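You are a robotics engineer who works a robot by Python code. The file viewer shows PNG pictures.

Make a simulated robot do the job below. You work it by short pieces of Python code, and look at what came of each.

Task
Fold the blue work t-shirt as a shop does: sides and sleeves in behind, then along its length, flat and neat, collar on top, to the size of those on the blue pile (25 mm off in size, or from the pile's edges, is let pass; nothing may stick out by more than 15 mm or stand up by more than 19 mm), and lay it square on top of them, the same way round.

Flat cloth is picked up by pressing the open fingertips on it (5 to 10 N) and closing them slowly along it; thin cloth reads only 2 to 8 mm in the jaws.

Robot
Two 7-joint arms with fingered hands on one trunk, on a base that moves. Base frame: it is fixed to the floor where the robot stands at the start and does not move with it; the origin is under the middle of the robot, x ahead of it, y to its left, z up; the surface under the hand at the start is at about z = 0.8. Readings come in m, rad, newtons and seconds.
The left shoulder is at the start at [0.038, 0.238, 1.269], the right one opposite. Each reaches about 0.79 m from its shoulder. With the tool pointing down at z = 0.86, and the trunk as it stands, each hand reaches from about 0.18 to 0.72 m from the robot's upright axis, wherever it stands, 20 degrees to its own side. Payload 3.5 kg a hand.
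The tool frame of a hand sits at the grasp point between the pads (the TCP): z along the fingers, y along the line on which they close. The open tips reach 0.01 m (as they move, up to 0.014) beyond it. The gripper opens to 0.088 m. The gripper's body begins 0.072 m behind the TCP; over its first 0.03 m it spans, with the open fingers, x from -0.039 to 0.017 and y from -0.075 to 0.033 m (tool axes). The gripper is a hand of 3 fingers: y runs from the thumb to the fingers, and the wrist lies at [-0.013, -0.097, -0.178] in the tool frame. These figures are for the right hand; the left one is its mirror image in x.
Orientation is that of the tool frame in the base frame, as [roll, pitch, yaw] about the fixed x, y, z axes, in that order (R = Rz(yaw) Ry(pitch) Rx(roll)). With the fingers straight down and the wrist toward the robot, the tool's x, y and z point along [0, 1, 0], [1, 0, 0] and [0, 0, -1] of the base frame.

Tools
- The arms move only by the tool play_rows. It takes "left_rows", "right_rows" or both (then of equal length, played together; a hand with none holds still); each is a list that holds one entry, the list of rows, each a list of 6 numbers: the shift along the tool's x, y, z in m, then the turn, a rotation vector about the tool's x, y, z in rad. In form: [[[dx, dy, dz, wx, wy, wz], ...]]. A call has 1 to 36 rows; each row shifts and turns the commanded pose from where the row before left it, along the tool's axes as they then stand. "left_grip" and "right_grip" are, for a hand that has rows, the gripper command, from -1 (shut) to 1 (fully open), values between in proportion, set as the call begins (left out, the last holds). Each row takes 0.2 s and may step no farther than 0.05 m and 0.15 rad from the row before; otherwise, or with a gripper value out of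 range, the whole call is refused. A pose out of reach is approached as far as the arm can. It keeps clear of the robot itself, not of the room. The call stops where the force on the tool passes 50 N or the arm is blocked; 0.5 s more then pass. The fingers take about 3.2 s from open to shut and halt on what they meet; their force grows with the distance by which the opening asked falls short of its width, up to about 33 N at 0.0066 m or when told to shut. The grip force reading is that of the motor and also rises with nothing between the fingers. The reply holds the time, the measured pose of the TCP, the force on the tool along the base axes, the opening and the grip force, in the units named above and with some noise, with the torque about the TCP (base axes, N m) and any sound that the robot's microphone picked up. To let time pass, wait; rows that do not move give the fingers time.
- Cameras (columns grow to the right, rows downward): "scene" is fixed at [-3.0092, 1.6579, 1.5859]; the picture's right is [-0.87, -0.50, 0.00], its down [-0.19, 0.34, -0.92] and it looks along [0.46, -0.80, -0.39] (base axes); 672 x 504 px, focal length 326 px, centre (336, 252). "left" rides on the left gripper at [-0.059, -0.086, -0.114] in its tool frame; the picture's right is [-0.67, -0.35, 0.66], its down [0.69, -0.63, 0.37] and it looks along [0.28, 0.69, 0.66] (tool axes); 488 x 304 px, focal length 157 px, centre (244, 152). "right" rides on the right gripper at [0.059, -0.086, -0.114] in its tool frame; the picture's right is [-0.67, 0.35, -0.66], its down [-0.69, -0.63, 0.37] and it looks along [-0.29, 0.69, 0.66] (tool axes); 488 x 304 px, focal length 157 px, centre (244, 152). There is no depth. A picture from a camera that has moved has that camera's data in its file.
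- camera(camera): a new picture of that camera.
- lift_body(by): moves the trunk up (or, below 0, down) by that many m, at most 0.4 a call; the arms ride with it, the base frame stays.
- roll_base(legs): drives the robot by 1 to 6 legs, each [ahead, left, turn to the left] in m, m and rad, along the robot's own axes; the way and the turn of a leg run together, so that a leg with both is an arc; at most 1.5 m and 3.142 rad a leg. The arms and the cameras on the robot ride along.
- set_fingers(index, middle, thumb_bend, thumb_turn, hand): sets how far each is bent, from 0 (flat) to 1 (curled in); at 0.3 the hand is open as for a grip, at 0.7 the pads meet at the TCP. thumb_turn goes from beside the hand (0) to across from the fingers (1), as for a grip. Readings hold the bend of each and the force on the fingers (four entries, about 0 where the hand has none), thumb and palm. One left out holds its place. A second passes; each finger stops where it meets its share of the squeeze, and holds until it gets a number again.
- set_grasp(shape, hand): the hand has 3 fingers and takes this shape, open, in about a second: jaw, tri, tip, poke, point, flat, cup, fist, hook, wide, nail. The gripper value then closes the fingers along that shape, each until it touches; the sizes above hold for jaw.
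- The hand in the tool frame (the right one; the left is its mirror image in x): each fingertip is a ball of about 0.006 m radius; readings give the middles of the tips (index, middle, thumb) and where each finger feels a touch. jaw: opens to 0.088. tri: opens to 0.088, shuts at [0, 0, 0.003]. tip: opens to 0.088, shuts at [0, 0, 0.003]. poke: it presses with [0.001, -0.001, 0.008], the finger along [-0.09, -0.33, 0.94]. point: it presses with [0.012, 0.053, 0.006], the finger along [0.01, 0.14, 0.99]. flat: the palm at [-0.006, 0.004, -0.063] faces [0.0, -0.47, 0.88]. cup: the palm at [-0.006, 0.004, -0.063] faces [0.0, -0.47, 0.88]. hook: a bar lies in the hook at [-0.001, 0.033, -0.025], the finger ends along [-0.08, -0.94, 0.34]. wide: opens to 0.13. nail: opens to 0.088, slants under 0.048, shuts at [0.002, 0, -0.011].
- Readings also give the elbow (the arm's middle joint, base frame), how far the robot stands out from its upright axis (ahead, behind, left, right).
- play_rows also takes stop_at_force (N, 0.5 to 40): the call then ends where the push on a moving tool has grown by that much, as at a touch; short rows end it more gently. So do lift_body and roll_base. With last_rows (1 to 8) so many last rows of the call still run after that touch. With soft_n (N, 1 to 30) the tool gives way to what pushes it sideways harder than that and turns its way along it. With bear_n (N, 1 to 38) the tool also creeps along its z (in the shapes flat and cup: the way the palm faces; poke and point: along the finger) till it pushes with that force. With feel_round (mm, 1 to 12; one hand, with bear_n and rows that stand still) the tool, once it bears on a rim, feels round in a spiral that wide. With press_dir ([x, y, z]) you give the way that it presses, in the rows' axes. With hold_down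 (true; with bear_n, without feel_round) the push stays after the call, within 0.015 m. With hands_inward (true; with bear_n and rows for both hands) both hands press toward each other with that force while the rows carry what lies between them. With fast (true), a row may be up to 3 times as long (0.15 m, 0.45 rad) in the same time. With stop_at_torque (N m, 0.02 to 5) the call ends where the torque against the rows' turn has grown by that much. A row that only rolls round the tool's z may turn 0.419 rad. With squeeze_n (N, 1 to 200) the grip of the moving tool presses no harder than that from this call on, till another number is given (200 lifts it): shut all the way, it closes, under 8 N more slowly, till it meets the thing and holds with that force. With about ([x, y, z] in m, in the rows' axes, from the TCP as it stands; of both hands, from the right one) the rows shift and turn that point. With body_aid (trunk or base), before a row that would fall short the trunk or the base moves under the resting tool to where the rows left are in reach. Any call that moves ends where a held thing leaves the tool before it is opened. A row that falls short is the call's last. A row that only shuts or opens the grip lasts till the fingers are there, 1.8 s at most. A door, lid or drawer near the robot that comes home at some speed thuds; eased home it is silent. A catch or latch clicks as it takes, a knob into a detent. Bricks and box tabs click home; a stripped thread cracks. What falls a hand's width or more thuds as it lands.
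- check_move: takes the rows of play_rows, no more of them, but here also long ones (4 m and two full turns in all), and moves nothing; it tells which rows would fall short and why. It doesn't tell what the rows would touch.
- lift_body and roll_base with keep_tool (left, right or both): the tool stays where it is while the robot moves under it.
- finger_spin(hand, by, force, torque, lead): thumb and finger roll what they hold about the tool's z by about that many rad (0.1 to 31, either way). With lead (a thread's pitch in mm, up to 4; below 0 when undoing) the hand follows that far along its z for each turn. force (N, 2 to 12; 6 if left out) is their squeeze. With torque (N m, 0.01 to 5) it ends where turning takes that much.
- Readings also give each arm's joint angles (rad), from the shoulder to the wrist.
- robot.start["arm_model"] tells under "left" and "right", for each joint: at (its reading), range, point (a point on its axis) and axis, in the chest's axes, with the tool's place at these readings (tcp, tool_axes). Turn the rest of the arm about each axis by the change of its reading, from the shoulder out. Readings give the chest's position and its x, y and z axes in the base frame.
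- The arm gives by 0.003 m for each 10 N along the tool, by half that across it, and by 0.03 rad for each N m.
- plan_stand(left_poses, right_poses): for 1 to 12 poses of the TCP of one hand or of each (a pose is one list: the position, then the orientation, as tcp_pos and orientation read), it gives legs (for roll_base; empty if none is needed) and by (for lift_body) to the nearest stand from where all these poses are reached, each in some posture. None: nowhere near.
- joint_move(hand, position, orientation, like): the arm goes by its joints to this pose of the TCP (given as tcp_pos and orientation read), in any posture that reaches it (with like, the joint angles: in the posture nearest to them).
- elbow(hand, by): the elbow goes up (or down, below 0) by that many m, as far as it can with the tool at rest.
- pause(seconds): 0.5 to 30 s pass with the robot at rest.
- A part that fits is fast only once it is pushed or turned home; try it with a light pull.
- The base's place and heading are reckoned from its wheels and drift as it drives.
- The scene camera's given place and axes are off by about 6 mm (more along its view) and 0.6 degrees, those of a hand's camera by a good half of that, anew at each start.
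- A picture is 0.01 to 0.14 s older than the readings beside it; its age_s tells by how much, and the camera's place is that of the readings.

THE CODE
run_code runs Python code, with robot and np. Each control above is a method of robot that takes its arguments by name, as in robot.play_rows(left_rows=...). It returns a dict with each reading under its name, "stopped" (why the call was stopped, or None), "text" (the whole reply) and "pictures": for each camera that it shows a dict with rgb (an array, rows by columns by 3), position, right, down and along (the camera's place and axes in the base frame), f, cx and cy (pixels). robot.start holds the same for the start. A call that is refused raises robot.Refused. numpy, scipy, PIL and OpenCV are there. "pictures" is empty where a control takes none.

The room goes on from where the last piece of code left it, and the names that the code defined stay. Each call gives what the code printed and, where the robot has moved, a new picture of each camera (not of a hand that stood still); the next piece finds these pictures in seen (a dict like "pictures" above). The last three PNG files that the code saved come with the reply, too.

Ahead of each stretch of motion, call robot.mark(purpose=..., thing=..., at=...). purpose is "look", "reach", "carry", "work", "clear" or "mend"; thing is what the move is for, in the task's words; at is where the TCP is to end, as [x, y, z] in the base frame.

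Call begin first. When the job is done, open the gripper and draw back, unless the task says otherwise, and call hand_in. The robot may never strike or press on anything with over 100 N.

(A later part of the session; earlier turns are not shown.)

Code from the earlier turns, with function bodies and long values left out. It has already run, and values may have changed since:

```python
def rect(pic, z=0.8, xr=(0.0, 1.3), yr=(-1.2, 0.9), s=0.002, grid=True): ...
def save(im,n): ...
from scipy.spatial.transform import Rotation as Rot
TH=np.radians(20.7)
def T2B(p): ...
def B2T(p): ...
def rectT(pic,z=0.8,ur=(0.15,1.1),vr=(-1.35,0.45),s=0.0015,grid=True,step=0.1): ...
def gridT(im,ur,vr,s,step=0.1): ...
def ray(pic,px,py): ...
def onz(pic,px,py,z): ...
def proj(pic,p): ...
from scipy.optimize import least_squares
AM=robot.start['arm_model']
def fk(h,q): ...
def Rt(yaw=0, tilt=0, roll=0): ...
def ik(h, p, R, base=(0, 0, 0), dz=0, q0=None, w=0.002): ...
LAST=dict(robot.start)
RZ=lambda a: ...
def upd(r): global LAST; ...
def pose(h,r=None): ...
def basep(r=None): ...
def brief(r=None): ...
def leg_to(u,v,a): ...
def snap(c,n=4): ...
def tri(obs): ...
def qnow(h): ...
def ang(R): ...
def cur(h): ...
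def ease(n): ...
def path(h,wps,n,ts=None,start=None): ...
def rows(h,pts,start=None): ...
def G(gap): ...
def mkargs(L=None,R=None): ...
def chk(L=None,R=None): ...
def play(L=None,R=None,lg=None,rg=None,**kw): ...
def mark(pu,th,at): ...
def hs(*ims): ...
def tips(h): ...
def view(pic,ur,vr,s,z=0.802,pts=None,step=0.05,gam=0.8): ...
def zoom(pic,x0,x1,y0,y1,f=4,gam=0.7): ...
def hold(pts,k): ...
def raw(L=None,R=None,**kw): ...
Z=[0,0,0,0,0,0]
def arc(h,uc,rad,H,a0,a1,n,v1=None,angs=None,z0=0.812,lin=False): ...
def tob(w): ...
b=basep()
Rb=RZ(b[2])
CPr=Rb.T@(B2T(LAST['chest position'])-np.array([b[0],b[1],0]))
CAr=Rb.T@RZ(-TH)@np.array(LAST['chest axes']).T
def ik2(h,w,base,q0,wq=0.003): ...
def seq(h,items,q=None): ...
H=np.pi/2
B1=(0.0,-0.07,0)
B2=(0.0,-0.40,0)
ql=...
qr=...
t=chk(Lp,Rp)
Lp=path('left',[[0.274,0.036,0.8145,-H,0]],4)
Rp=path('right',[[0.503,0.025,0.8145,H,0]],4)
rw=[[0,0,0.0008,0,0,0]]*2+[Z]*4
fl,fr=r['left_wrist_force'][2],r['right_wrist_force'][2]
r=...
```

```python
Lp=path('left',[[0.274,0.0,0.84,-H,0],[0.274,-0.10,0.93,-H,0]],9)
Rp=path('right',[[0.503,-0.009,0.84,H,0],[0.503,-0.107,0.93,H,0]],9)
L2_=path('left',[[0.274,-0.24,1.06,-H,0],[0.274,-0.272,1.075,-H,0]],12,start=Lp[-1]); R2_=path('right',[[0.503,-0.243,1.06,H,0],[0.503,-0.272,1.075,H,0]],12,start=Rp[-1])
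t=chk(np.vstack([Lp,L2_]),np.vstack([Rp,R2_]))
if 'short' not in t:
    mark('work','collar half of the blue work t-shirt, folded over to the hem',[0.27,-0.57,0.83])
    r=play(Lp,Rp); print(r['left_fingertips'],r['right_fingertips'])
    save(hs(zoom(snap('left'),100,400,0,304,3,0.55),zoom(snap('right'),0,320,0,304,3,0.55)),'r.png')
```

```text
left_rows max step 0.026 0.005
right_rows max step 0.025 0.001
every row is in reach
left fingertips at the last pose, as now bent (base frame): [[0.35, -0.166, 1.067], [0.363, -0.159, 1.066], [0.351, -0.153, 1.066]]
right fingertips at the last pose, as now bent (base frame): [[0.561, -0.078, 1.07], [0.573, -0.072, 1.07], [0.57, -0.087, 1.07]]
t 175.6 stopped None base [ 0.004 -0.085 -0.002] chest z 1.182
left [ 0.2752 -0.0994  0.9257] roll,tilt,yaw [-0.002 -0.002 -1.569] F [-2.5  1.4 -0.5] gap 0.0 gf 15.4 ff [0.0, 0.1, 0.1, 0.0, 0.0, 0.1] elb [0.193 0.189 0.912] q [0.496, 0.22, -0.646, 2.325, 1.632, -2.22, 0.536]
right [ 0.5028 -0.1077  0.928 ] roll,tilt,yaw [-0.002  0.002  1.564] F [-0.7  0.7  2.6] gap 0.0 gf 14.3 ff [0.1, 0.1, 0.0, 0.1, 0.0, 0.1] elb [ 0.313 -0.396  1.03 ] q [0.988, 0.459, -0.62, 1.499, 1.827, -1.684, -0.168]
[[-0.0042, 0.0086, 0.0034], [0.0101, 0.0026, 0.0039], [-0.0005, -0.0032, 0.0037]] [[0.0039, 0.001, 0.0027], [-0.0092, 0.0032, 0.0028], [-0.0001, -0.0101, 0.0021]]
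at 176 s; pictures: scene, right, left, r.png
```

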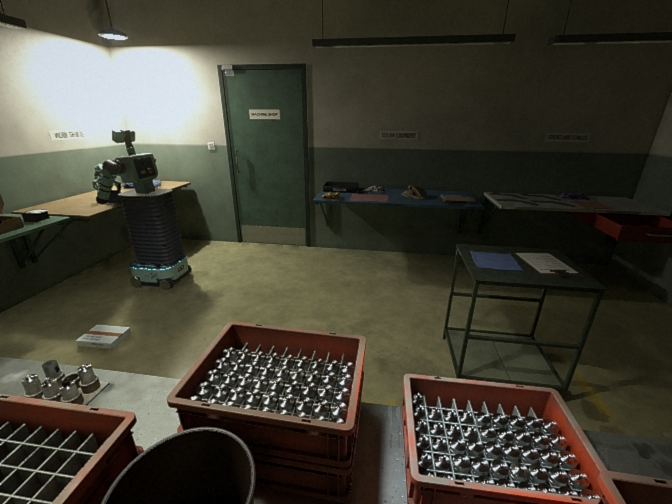

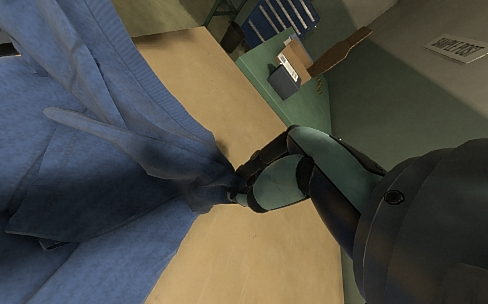

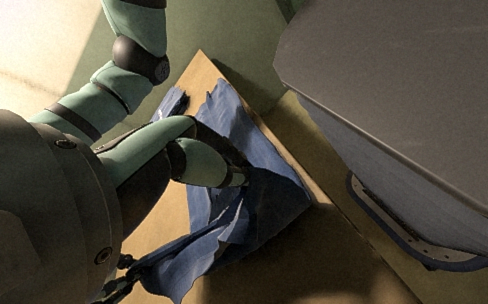

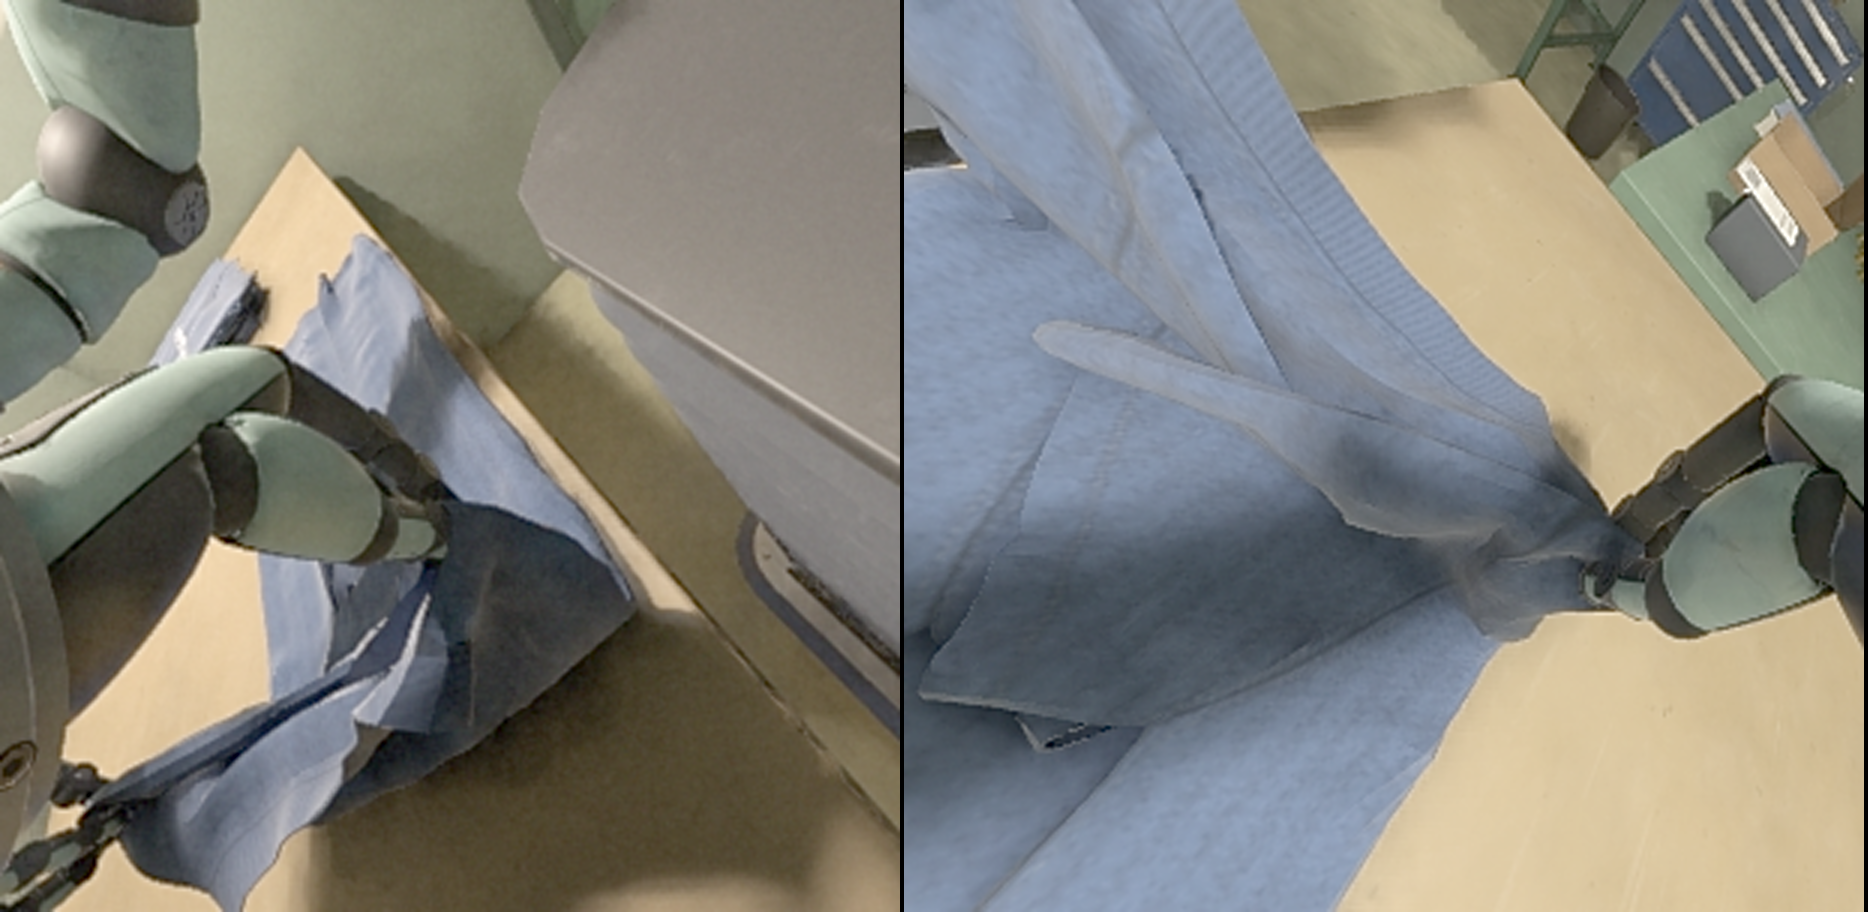

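```python
Lp=path('left',[[0.274,-0.235,1.06,-H,0],[0.274,-0.268,1.08,-H,0]],12); Rp=path('right',[[0.504,-0.238,1.06,H,0],[0.504,-0.270,1.08,H,0]],12)
t=chk(Lp,Rp)
if 'short' not in t:
    r=play(Lp,Rp); print(r['left_fingertips'],r['right_fingertips'])
    save(hs(zoom(snap('left'),100,400,0,304,3,0.55),zoom(snap('right'),0,320,0,304,3,0.55)),'r.png')
    save(zoom(snap('scene',6),50,200,140,240,7,0.6),'l.png')
```

```text
left_rows max step 0.026 0.001
right_rows max step 0.025 0.001
every row is in reach
left fingertips at the last pose, as now bent (base frame): [[0.349, -0.164, 1.076], [0.361, -0.154, 1.075], [0.348, -0.152, 1.076]]
right fingertips at the last pose, as now bent (base frame): [[0.563, -0.075, 1.077], [0.574, -0.068, 1.077], [0.571, -0.083, 1.077]]
t 178.7 stopped None base [ 0.004 -0.085 -0.002] chest z 1.1812
left [ 0.273  -0.2689  1.0792] roll,tilt,yaw [-0.002 -0.002 -1.571] F [-0.2  0.4 -2. ] gap 0.0 gf 15.3 ff [0.1, 0.1, 0.1, 0.1, 0.0, 0.0] elb [0.363 0.085 1.157] q [1.555, 0.168, -0.948, 1.895, 1.752, -1.607, 0.873]
right [ 0.5046 -0.2702  1.0798] roll,tilt,yaw [0.    0.002 1.571] F [-2.1 -0.1 -0.3] gap 0.0 gf 14.9 ff [0.0, 0.0, 0.0, 0.0, 0.1, 0.1] elb [ 0.299 -0.506  1.13 ] q [1.124, 0.925, -0.471, 1.574, 2.431, -1.979, -0.096]
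[[-0.0042, 0.0086, 0.0034], [0.0101, 0.0026, 0.0039], [-0.0005, -0.0032, 0.0037]] [[0.0039, 0.001, 0.0027], [-0.0092, 0.0032, 0.0028], [-0.0001, -0.0101, 0.0021]]
at 181 s; pictures: scene, right, left, r.png, l.png
```

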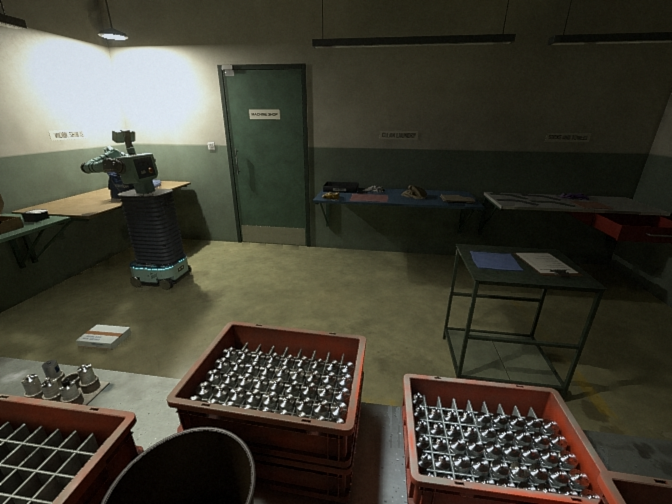

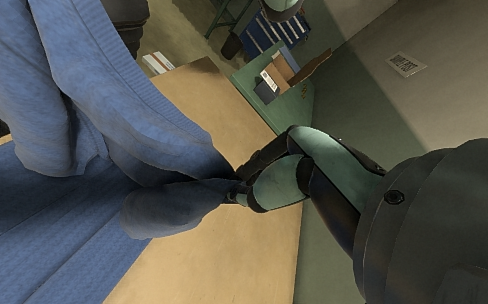

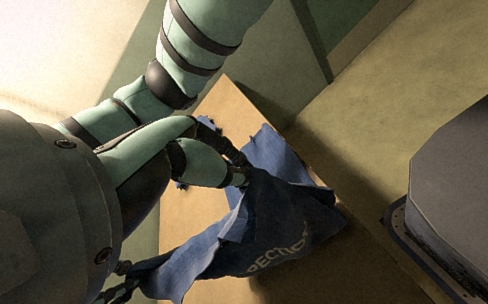

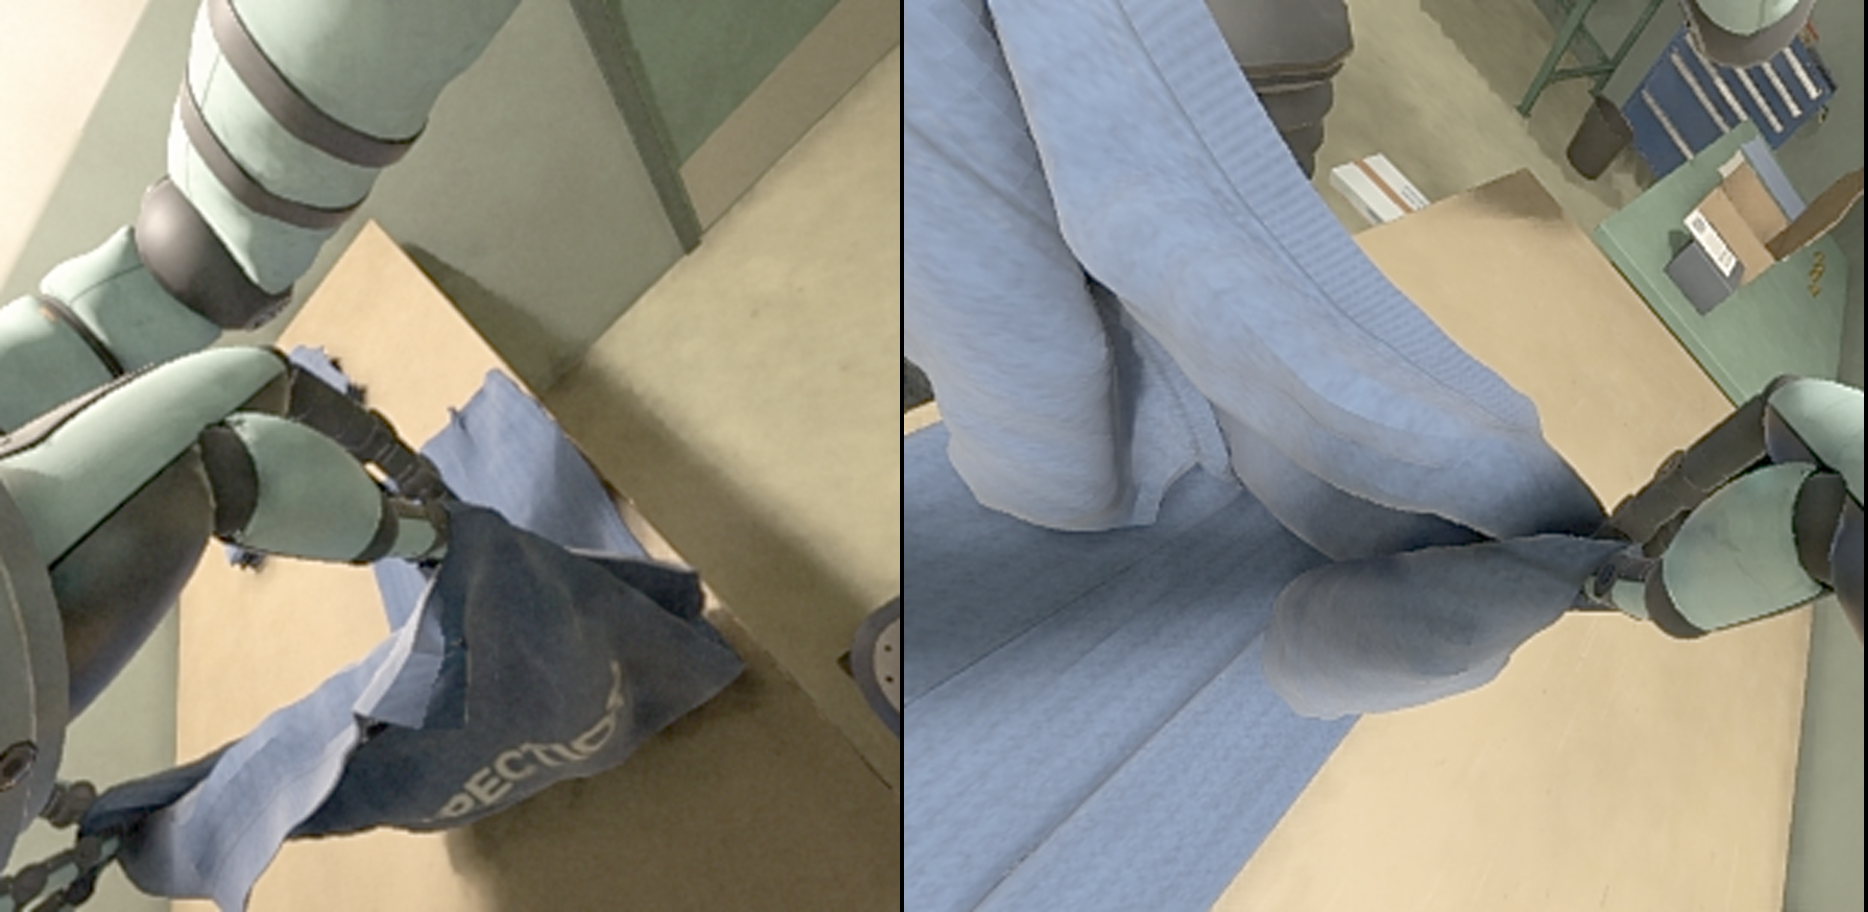

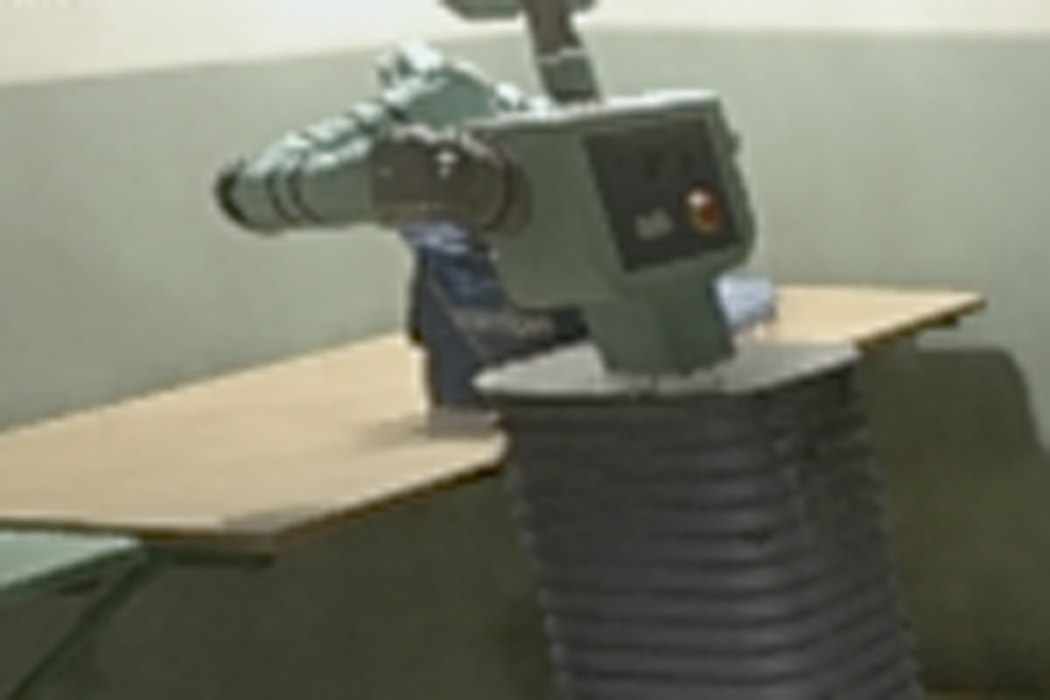

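```python
r=upd(robot.roll_base(legs=[leg_to(0.0,-0.40,0.0)],keep_tool='both')); brief(); print(r['left_fingertips'],r['right_fingertips'])
La=snap('left',8); Ra=snap('right',8)
save(hs(zoom(La,200,370,110,290,5,0.5),zoom(Ra,0,260,40,280,4,0.55)),'r.png')
save(zoom(snap('scene',10),70,170,150,220,11,0.55),'l.png')
for n,pic,px,py in [('L dark piece',La,332,192),('L corner',La,347,221),('R far lump end',Ra,122,217),('R far lump b',Ra,135,238),('R near bulge',Ra,45,172),('R near corner',Ra,83,173),('R near c2',Ra,108,160)]:
    print(n,[B2T(onz(pic,px,py,z))[:2].round(3) for z in (0.81,0.87,0.93,0.99)])
```

```text
t 187.5 stopped None base [-0.002 -0.398  0.006] chest z 1.1812
left [ 0.2724 -0.2663  1.0786] roll,tilt,yaw [-0.002 -0.    -1.562] F [-0.8 -0.9 -2.2] gap 0.0 gf 14.6 ff [0.0, 0.1, 0.1, 0.0, 0.1, 0.0] elb [0.24  0.064 1.098] q [0.855, 1.026, -0.232, 2.517, 2.396, -1.815, 0.531]
right [ 0.5032 -0.2667  1.0798] roll,tilt,yaw [-0.    -0.     1.579] F [-0.2 -1.7  1.5] gap 0.0 gf 14.2 ff [0.1, 0.0, 0.0, 0.0, 0.1, 0.1] elb [ 0.362 -0.586  1.156] q [1.522, 0.206, -0.716, 1.136, 1.95, -1.691, 0.047]
[[-0.0042, 0.0086, 0.0034], [0.0101, 0.0026, 0.0039], [-0.0005, -0.0032, 0.0037]] [[0.0039, 0.001, 0.0027], [-0.0092, 0.0032, 0.0028], [-0.0001, -0.0101, 0.0021]]
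L dark piece [array([ 0.242, -0.295]), array([ 0.237, -0.277]), array([ 0.233, -0.259]), array([ 0.228, -0.241])]
L corner [array([ 0.258, -0.237]), array([ 0.251, -0.228]), array([ 0.244, -0.219]), array([ 0.236, -0.21 ])]
R far lump end [array([ 0.459, -0.306]), array([ 0.457, -0.314]), array([ 0.455, -0.321]), array([ 0.453, -0.328])]
R far lump b [array([ 0.502, -0.322]), array([ 0.493, -0.327]), array([ 0.484, -0.332]), array([ 0.476, -0.337])]
R near bulge [array([ 0.326, -0.312]), array([ 0.345, -0.318]), array([ 0.363, -0.325]), array([ 0.382, -0.331])]
R near corner [array([ 0.359, -0.284]), array([ 0.372, -0.295]), array([ 0.386, -0.306]), array([ 0.399, -0.317])]
R near c2 [array([ 0.364, -0.243]), array([ 0.377, -0.261]), array([ 0.39 , -0.278]), array([ 0.402, -0.295])]
at 188 s; pictures: scene, right, r.png, l.png
```

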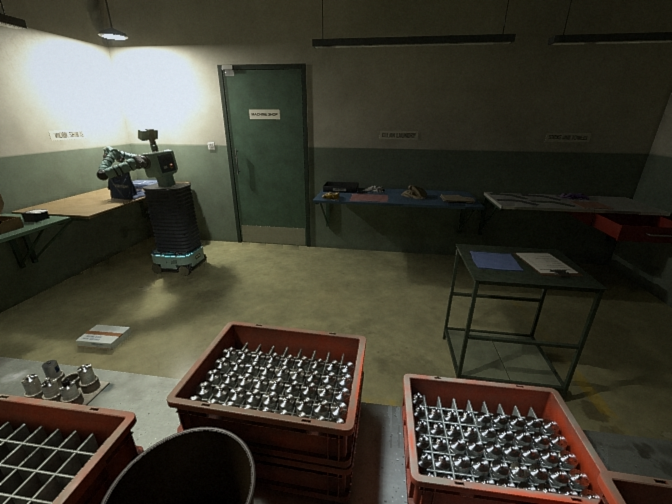

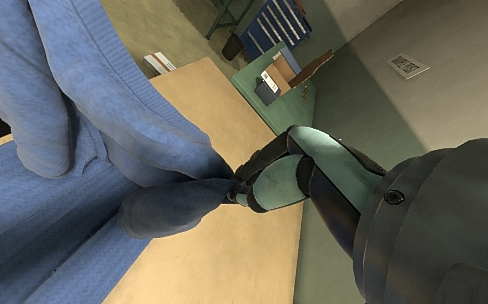

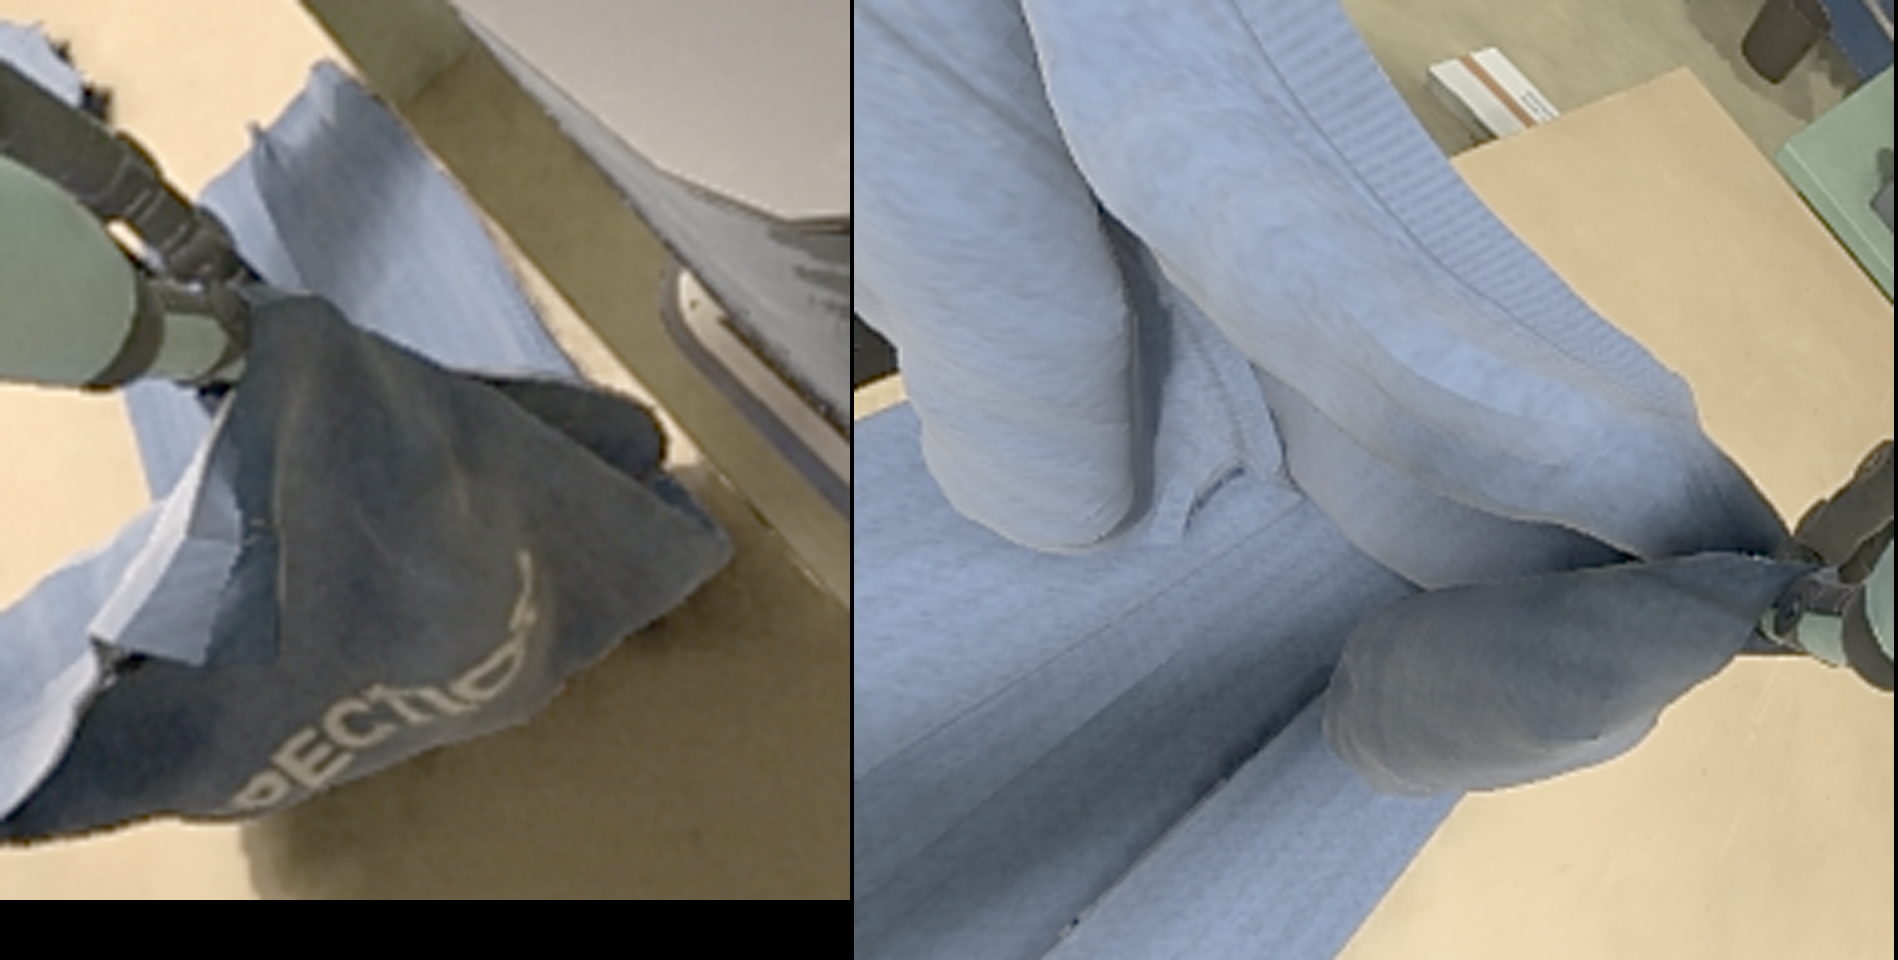

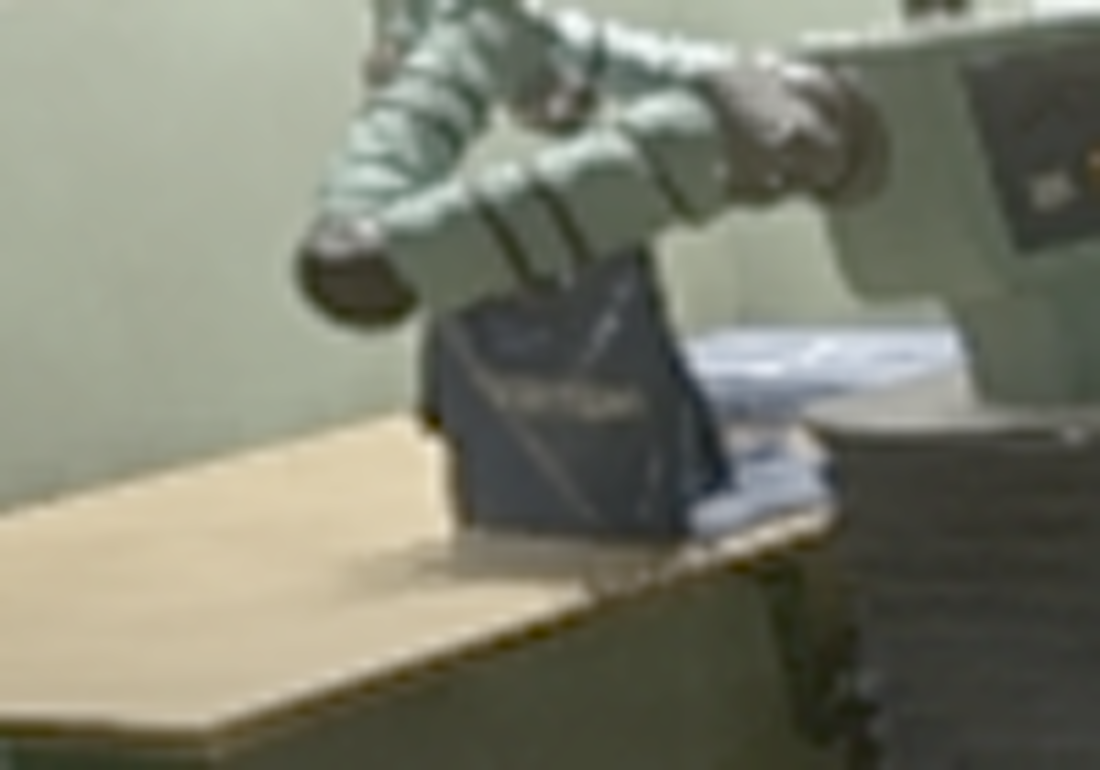

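```python
Lp=path('left',[[0.303,-0.274,1.062,-H,0],[0.316,-0.282,1.035,-H,0]],7); Rp=path('right',[[0.492,-0.274,1.062,H,0],[0.487,-0.282,1.035,H,0]],7)
t=chk(Lp,Rp)
if 'short' not in t:
    r=play(Lp,Rp)
    La=snap('left',6); Ra=snap('right',6)
    save(hs(zoom(La,200,400,100,304,4,0.5),zoom(Ra,0,260,40,304,4,0.55)),'r.png')
    save(zoom(snap('scene',10),70,170,150,220,11,0.55),'l.png')
```

```text
left_rows max step 0.012 0.003
right_rows max step 0.01 0.003
every row is in reach
left fingertips at the last pose, as now bent (base frame): [[0.394, -0.162, 1.032], [0.406, -0.153, 1.031], [0.393, -0.151, 1.032]]
right fingertips at the last pose, as now bent (base frame): [[0.551, -0.093, 1.032], [0.563, -0.087, 1.032], [0.56, -0.102, 1.032]]
t 190.2 stopped None base [-0.002 -0.398  0.006] chest z 1.1811
left [ 0.3157 -0.2836  1.0356] roll,tilt,yaw [ 0.005 -0.    -1.569] F [-0.   0.5 -0.4] gap 0.0 gf 15.2 ff [0.1, 0.1, 0.0, 0.0, 0.1, 0.1] elb [0.246 0.037 1.055] q [0.798, 0.881, -0.353, 2.386, 2.211, -1.868, 0.419]
right [ 0.4863 -0.283   1.0352] roll,tilt,yaw [0.    0.    1.569] F [0.8 0.9 2.8] gap 0.0 gf 15.0 ff [0.0, 0.0, 0.1, 0.0, 0.1, 0.0] elb [ 0.358 -0.613  1.118] q [1.384, 0.26, -0.756, 1.316, 1.873, -1.639, 0.084]
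at 191 s; pictures: scene, right, left, r.png, l.png
```

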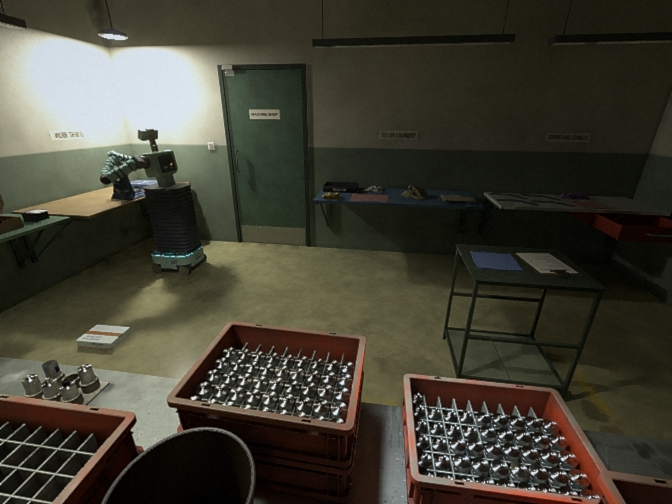

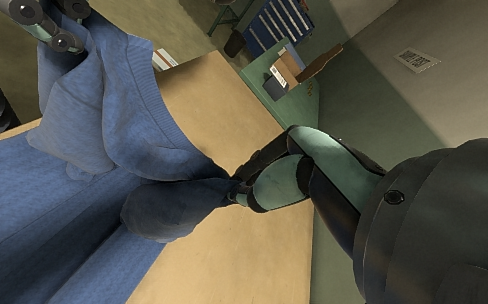

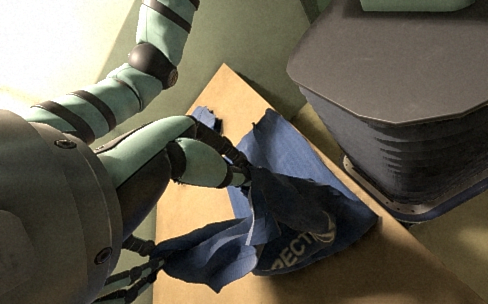

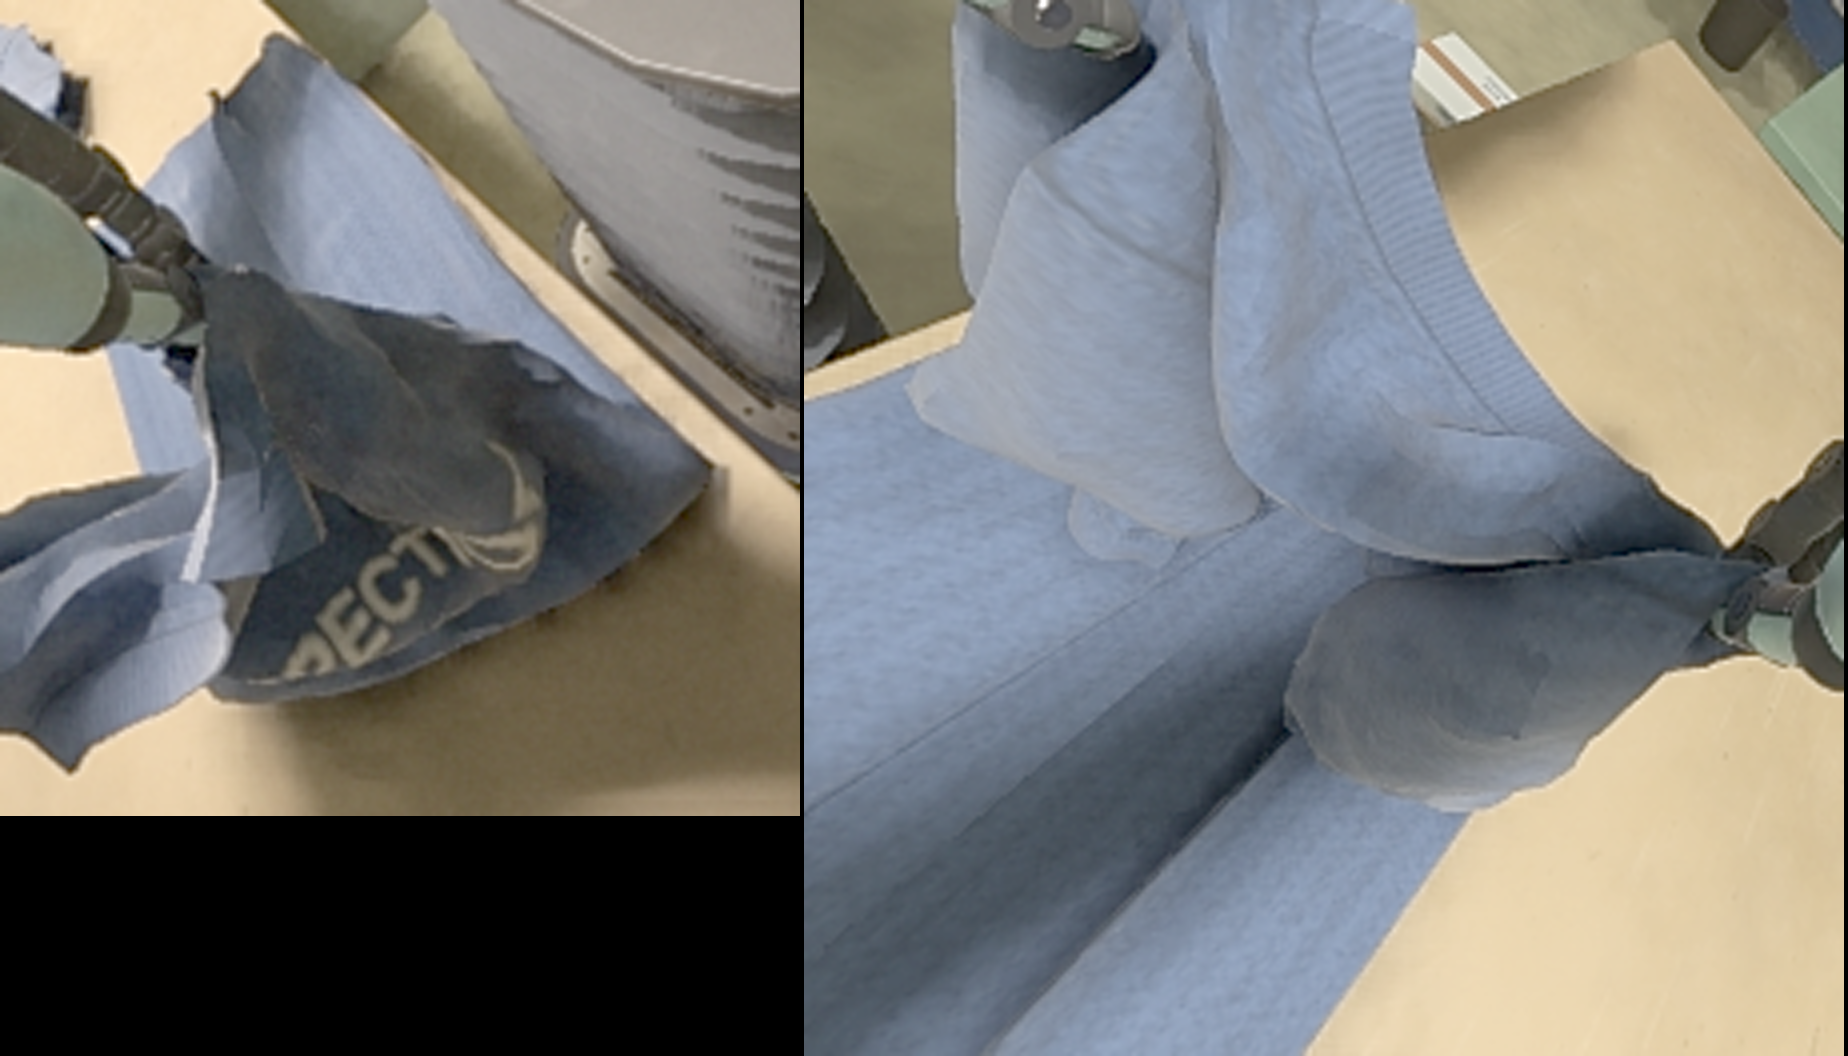

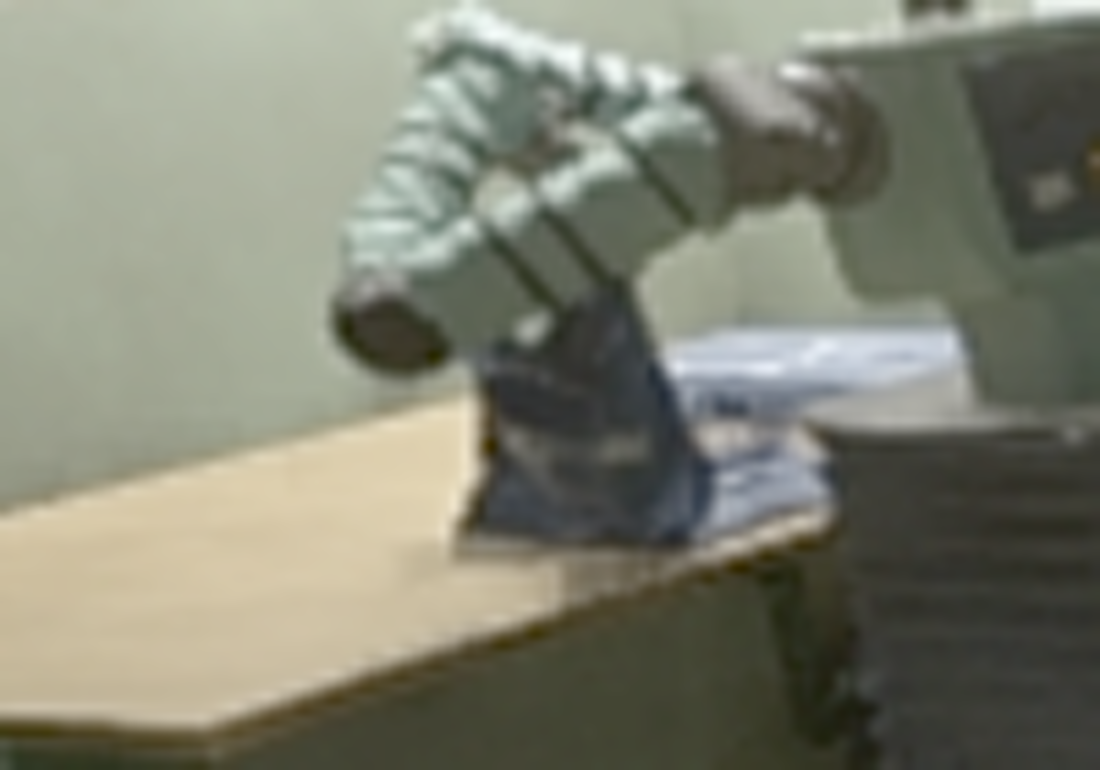

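```python
Lp=path('left',[[0.296,-0.32,0.995,-H,0],[0.272,-0.385,0.945,-H,0],[0.266,-0.47,0.885,-H,0],[0.264,-0.55,0.84,-H,0]],20)
Rp=path('right',[[0.495,-0.32,0.995,H,0],[0.501,-0.387,0.945,H,0],[0.498,-0.475,0.885,H,0],[0.496,-0.556,0.84,H,0]],20)
t=chk(Lp,Rp)
if 'short' not in t:
    r=play(Lp,Rp); print(r['left_fingertips'],r['right_fingertips'])
    La=snap('left',6); Ra=snap('right',6)
    save(hs(zoom(La,100,420,40,304,3,0.55),zoom(Ra,0,320,0,304,3,0.55)),'r.png')
    save(hs(view(La,(0.2,0.62),(-0.7,-0.15),0.0007,z=0.81),view(Ra,(0.2,0.62),(-0.7,-0.15),0.0007,z=0.81)),'l.png')
    save(zoom(snap('scene',10),70,170,150,220,11,0.55),'s.png')
```

```text
left_rows max step 0.023 0.001
right_rows max step 0.023 0.0
every row is in reach
left fingertips at the last pose, as now bent (base frame): [[0.439, -0.43, 0.837], [0.45, -0.421, 0.836], [0.438, -0.419, 0.837]]
right fingertips at the last pose, as now bent (base frame): [[0.657, -0.345, 0.836], [0.669, -0.338, 0.837], [0.666, -0.353, 0.836]]
t 195.7 stopped None base [-0.002 -0.398  0.006] chest z 1.1814
left [ 0.2628 -0.5496  0.8398] roll,tilt,yaw [-0.005 -0.    -1.569] F [-0.2  1.1 -0.6] gap 0.0 gf 15.3 ff [0.1, 0.1, 0.0, 0.0, 0.0, 0.0] elb [ 0.231 -0.18   0.936] q [0.716, 0.096, -1.086, 1.857, 1.138, -1.552, 0.368]
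right [ 0.4971 -0.5556  0.8397] roll,tilt,yaw [0.    0.    1.569] F [-1.   0.3  1.2] gap 0.0 gf 14.9 ff [0.0, 0.1, 0.0, 0.1, 0.1, 0.0] elb [ 0.255 -0.789  1.007] q [0.752, 0.688, -0.576, 1.456, 1.918, -1.578, -0.565]
[[-0.0042, 0.0086, 0.0034], [0.0101, 0.0026, 0.0039], [-0.0005, -0.0032, 0.0037]] [[0.0039, 0.001, 0.0027], [-0.0092, 0.0032, 0.0028], [-0.0001, -0.0101, 0.0021]]
at 209 s; pictures: scene, right, left, r.png, l.png, s.png
```

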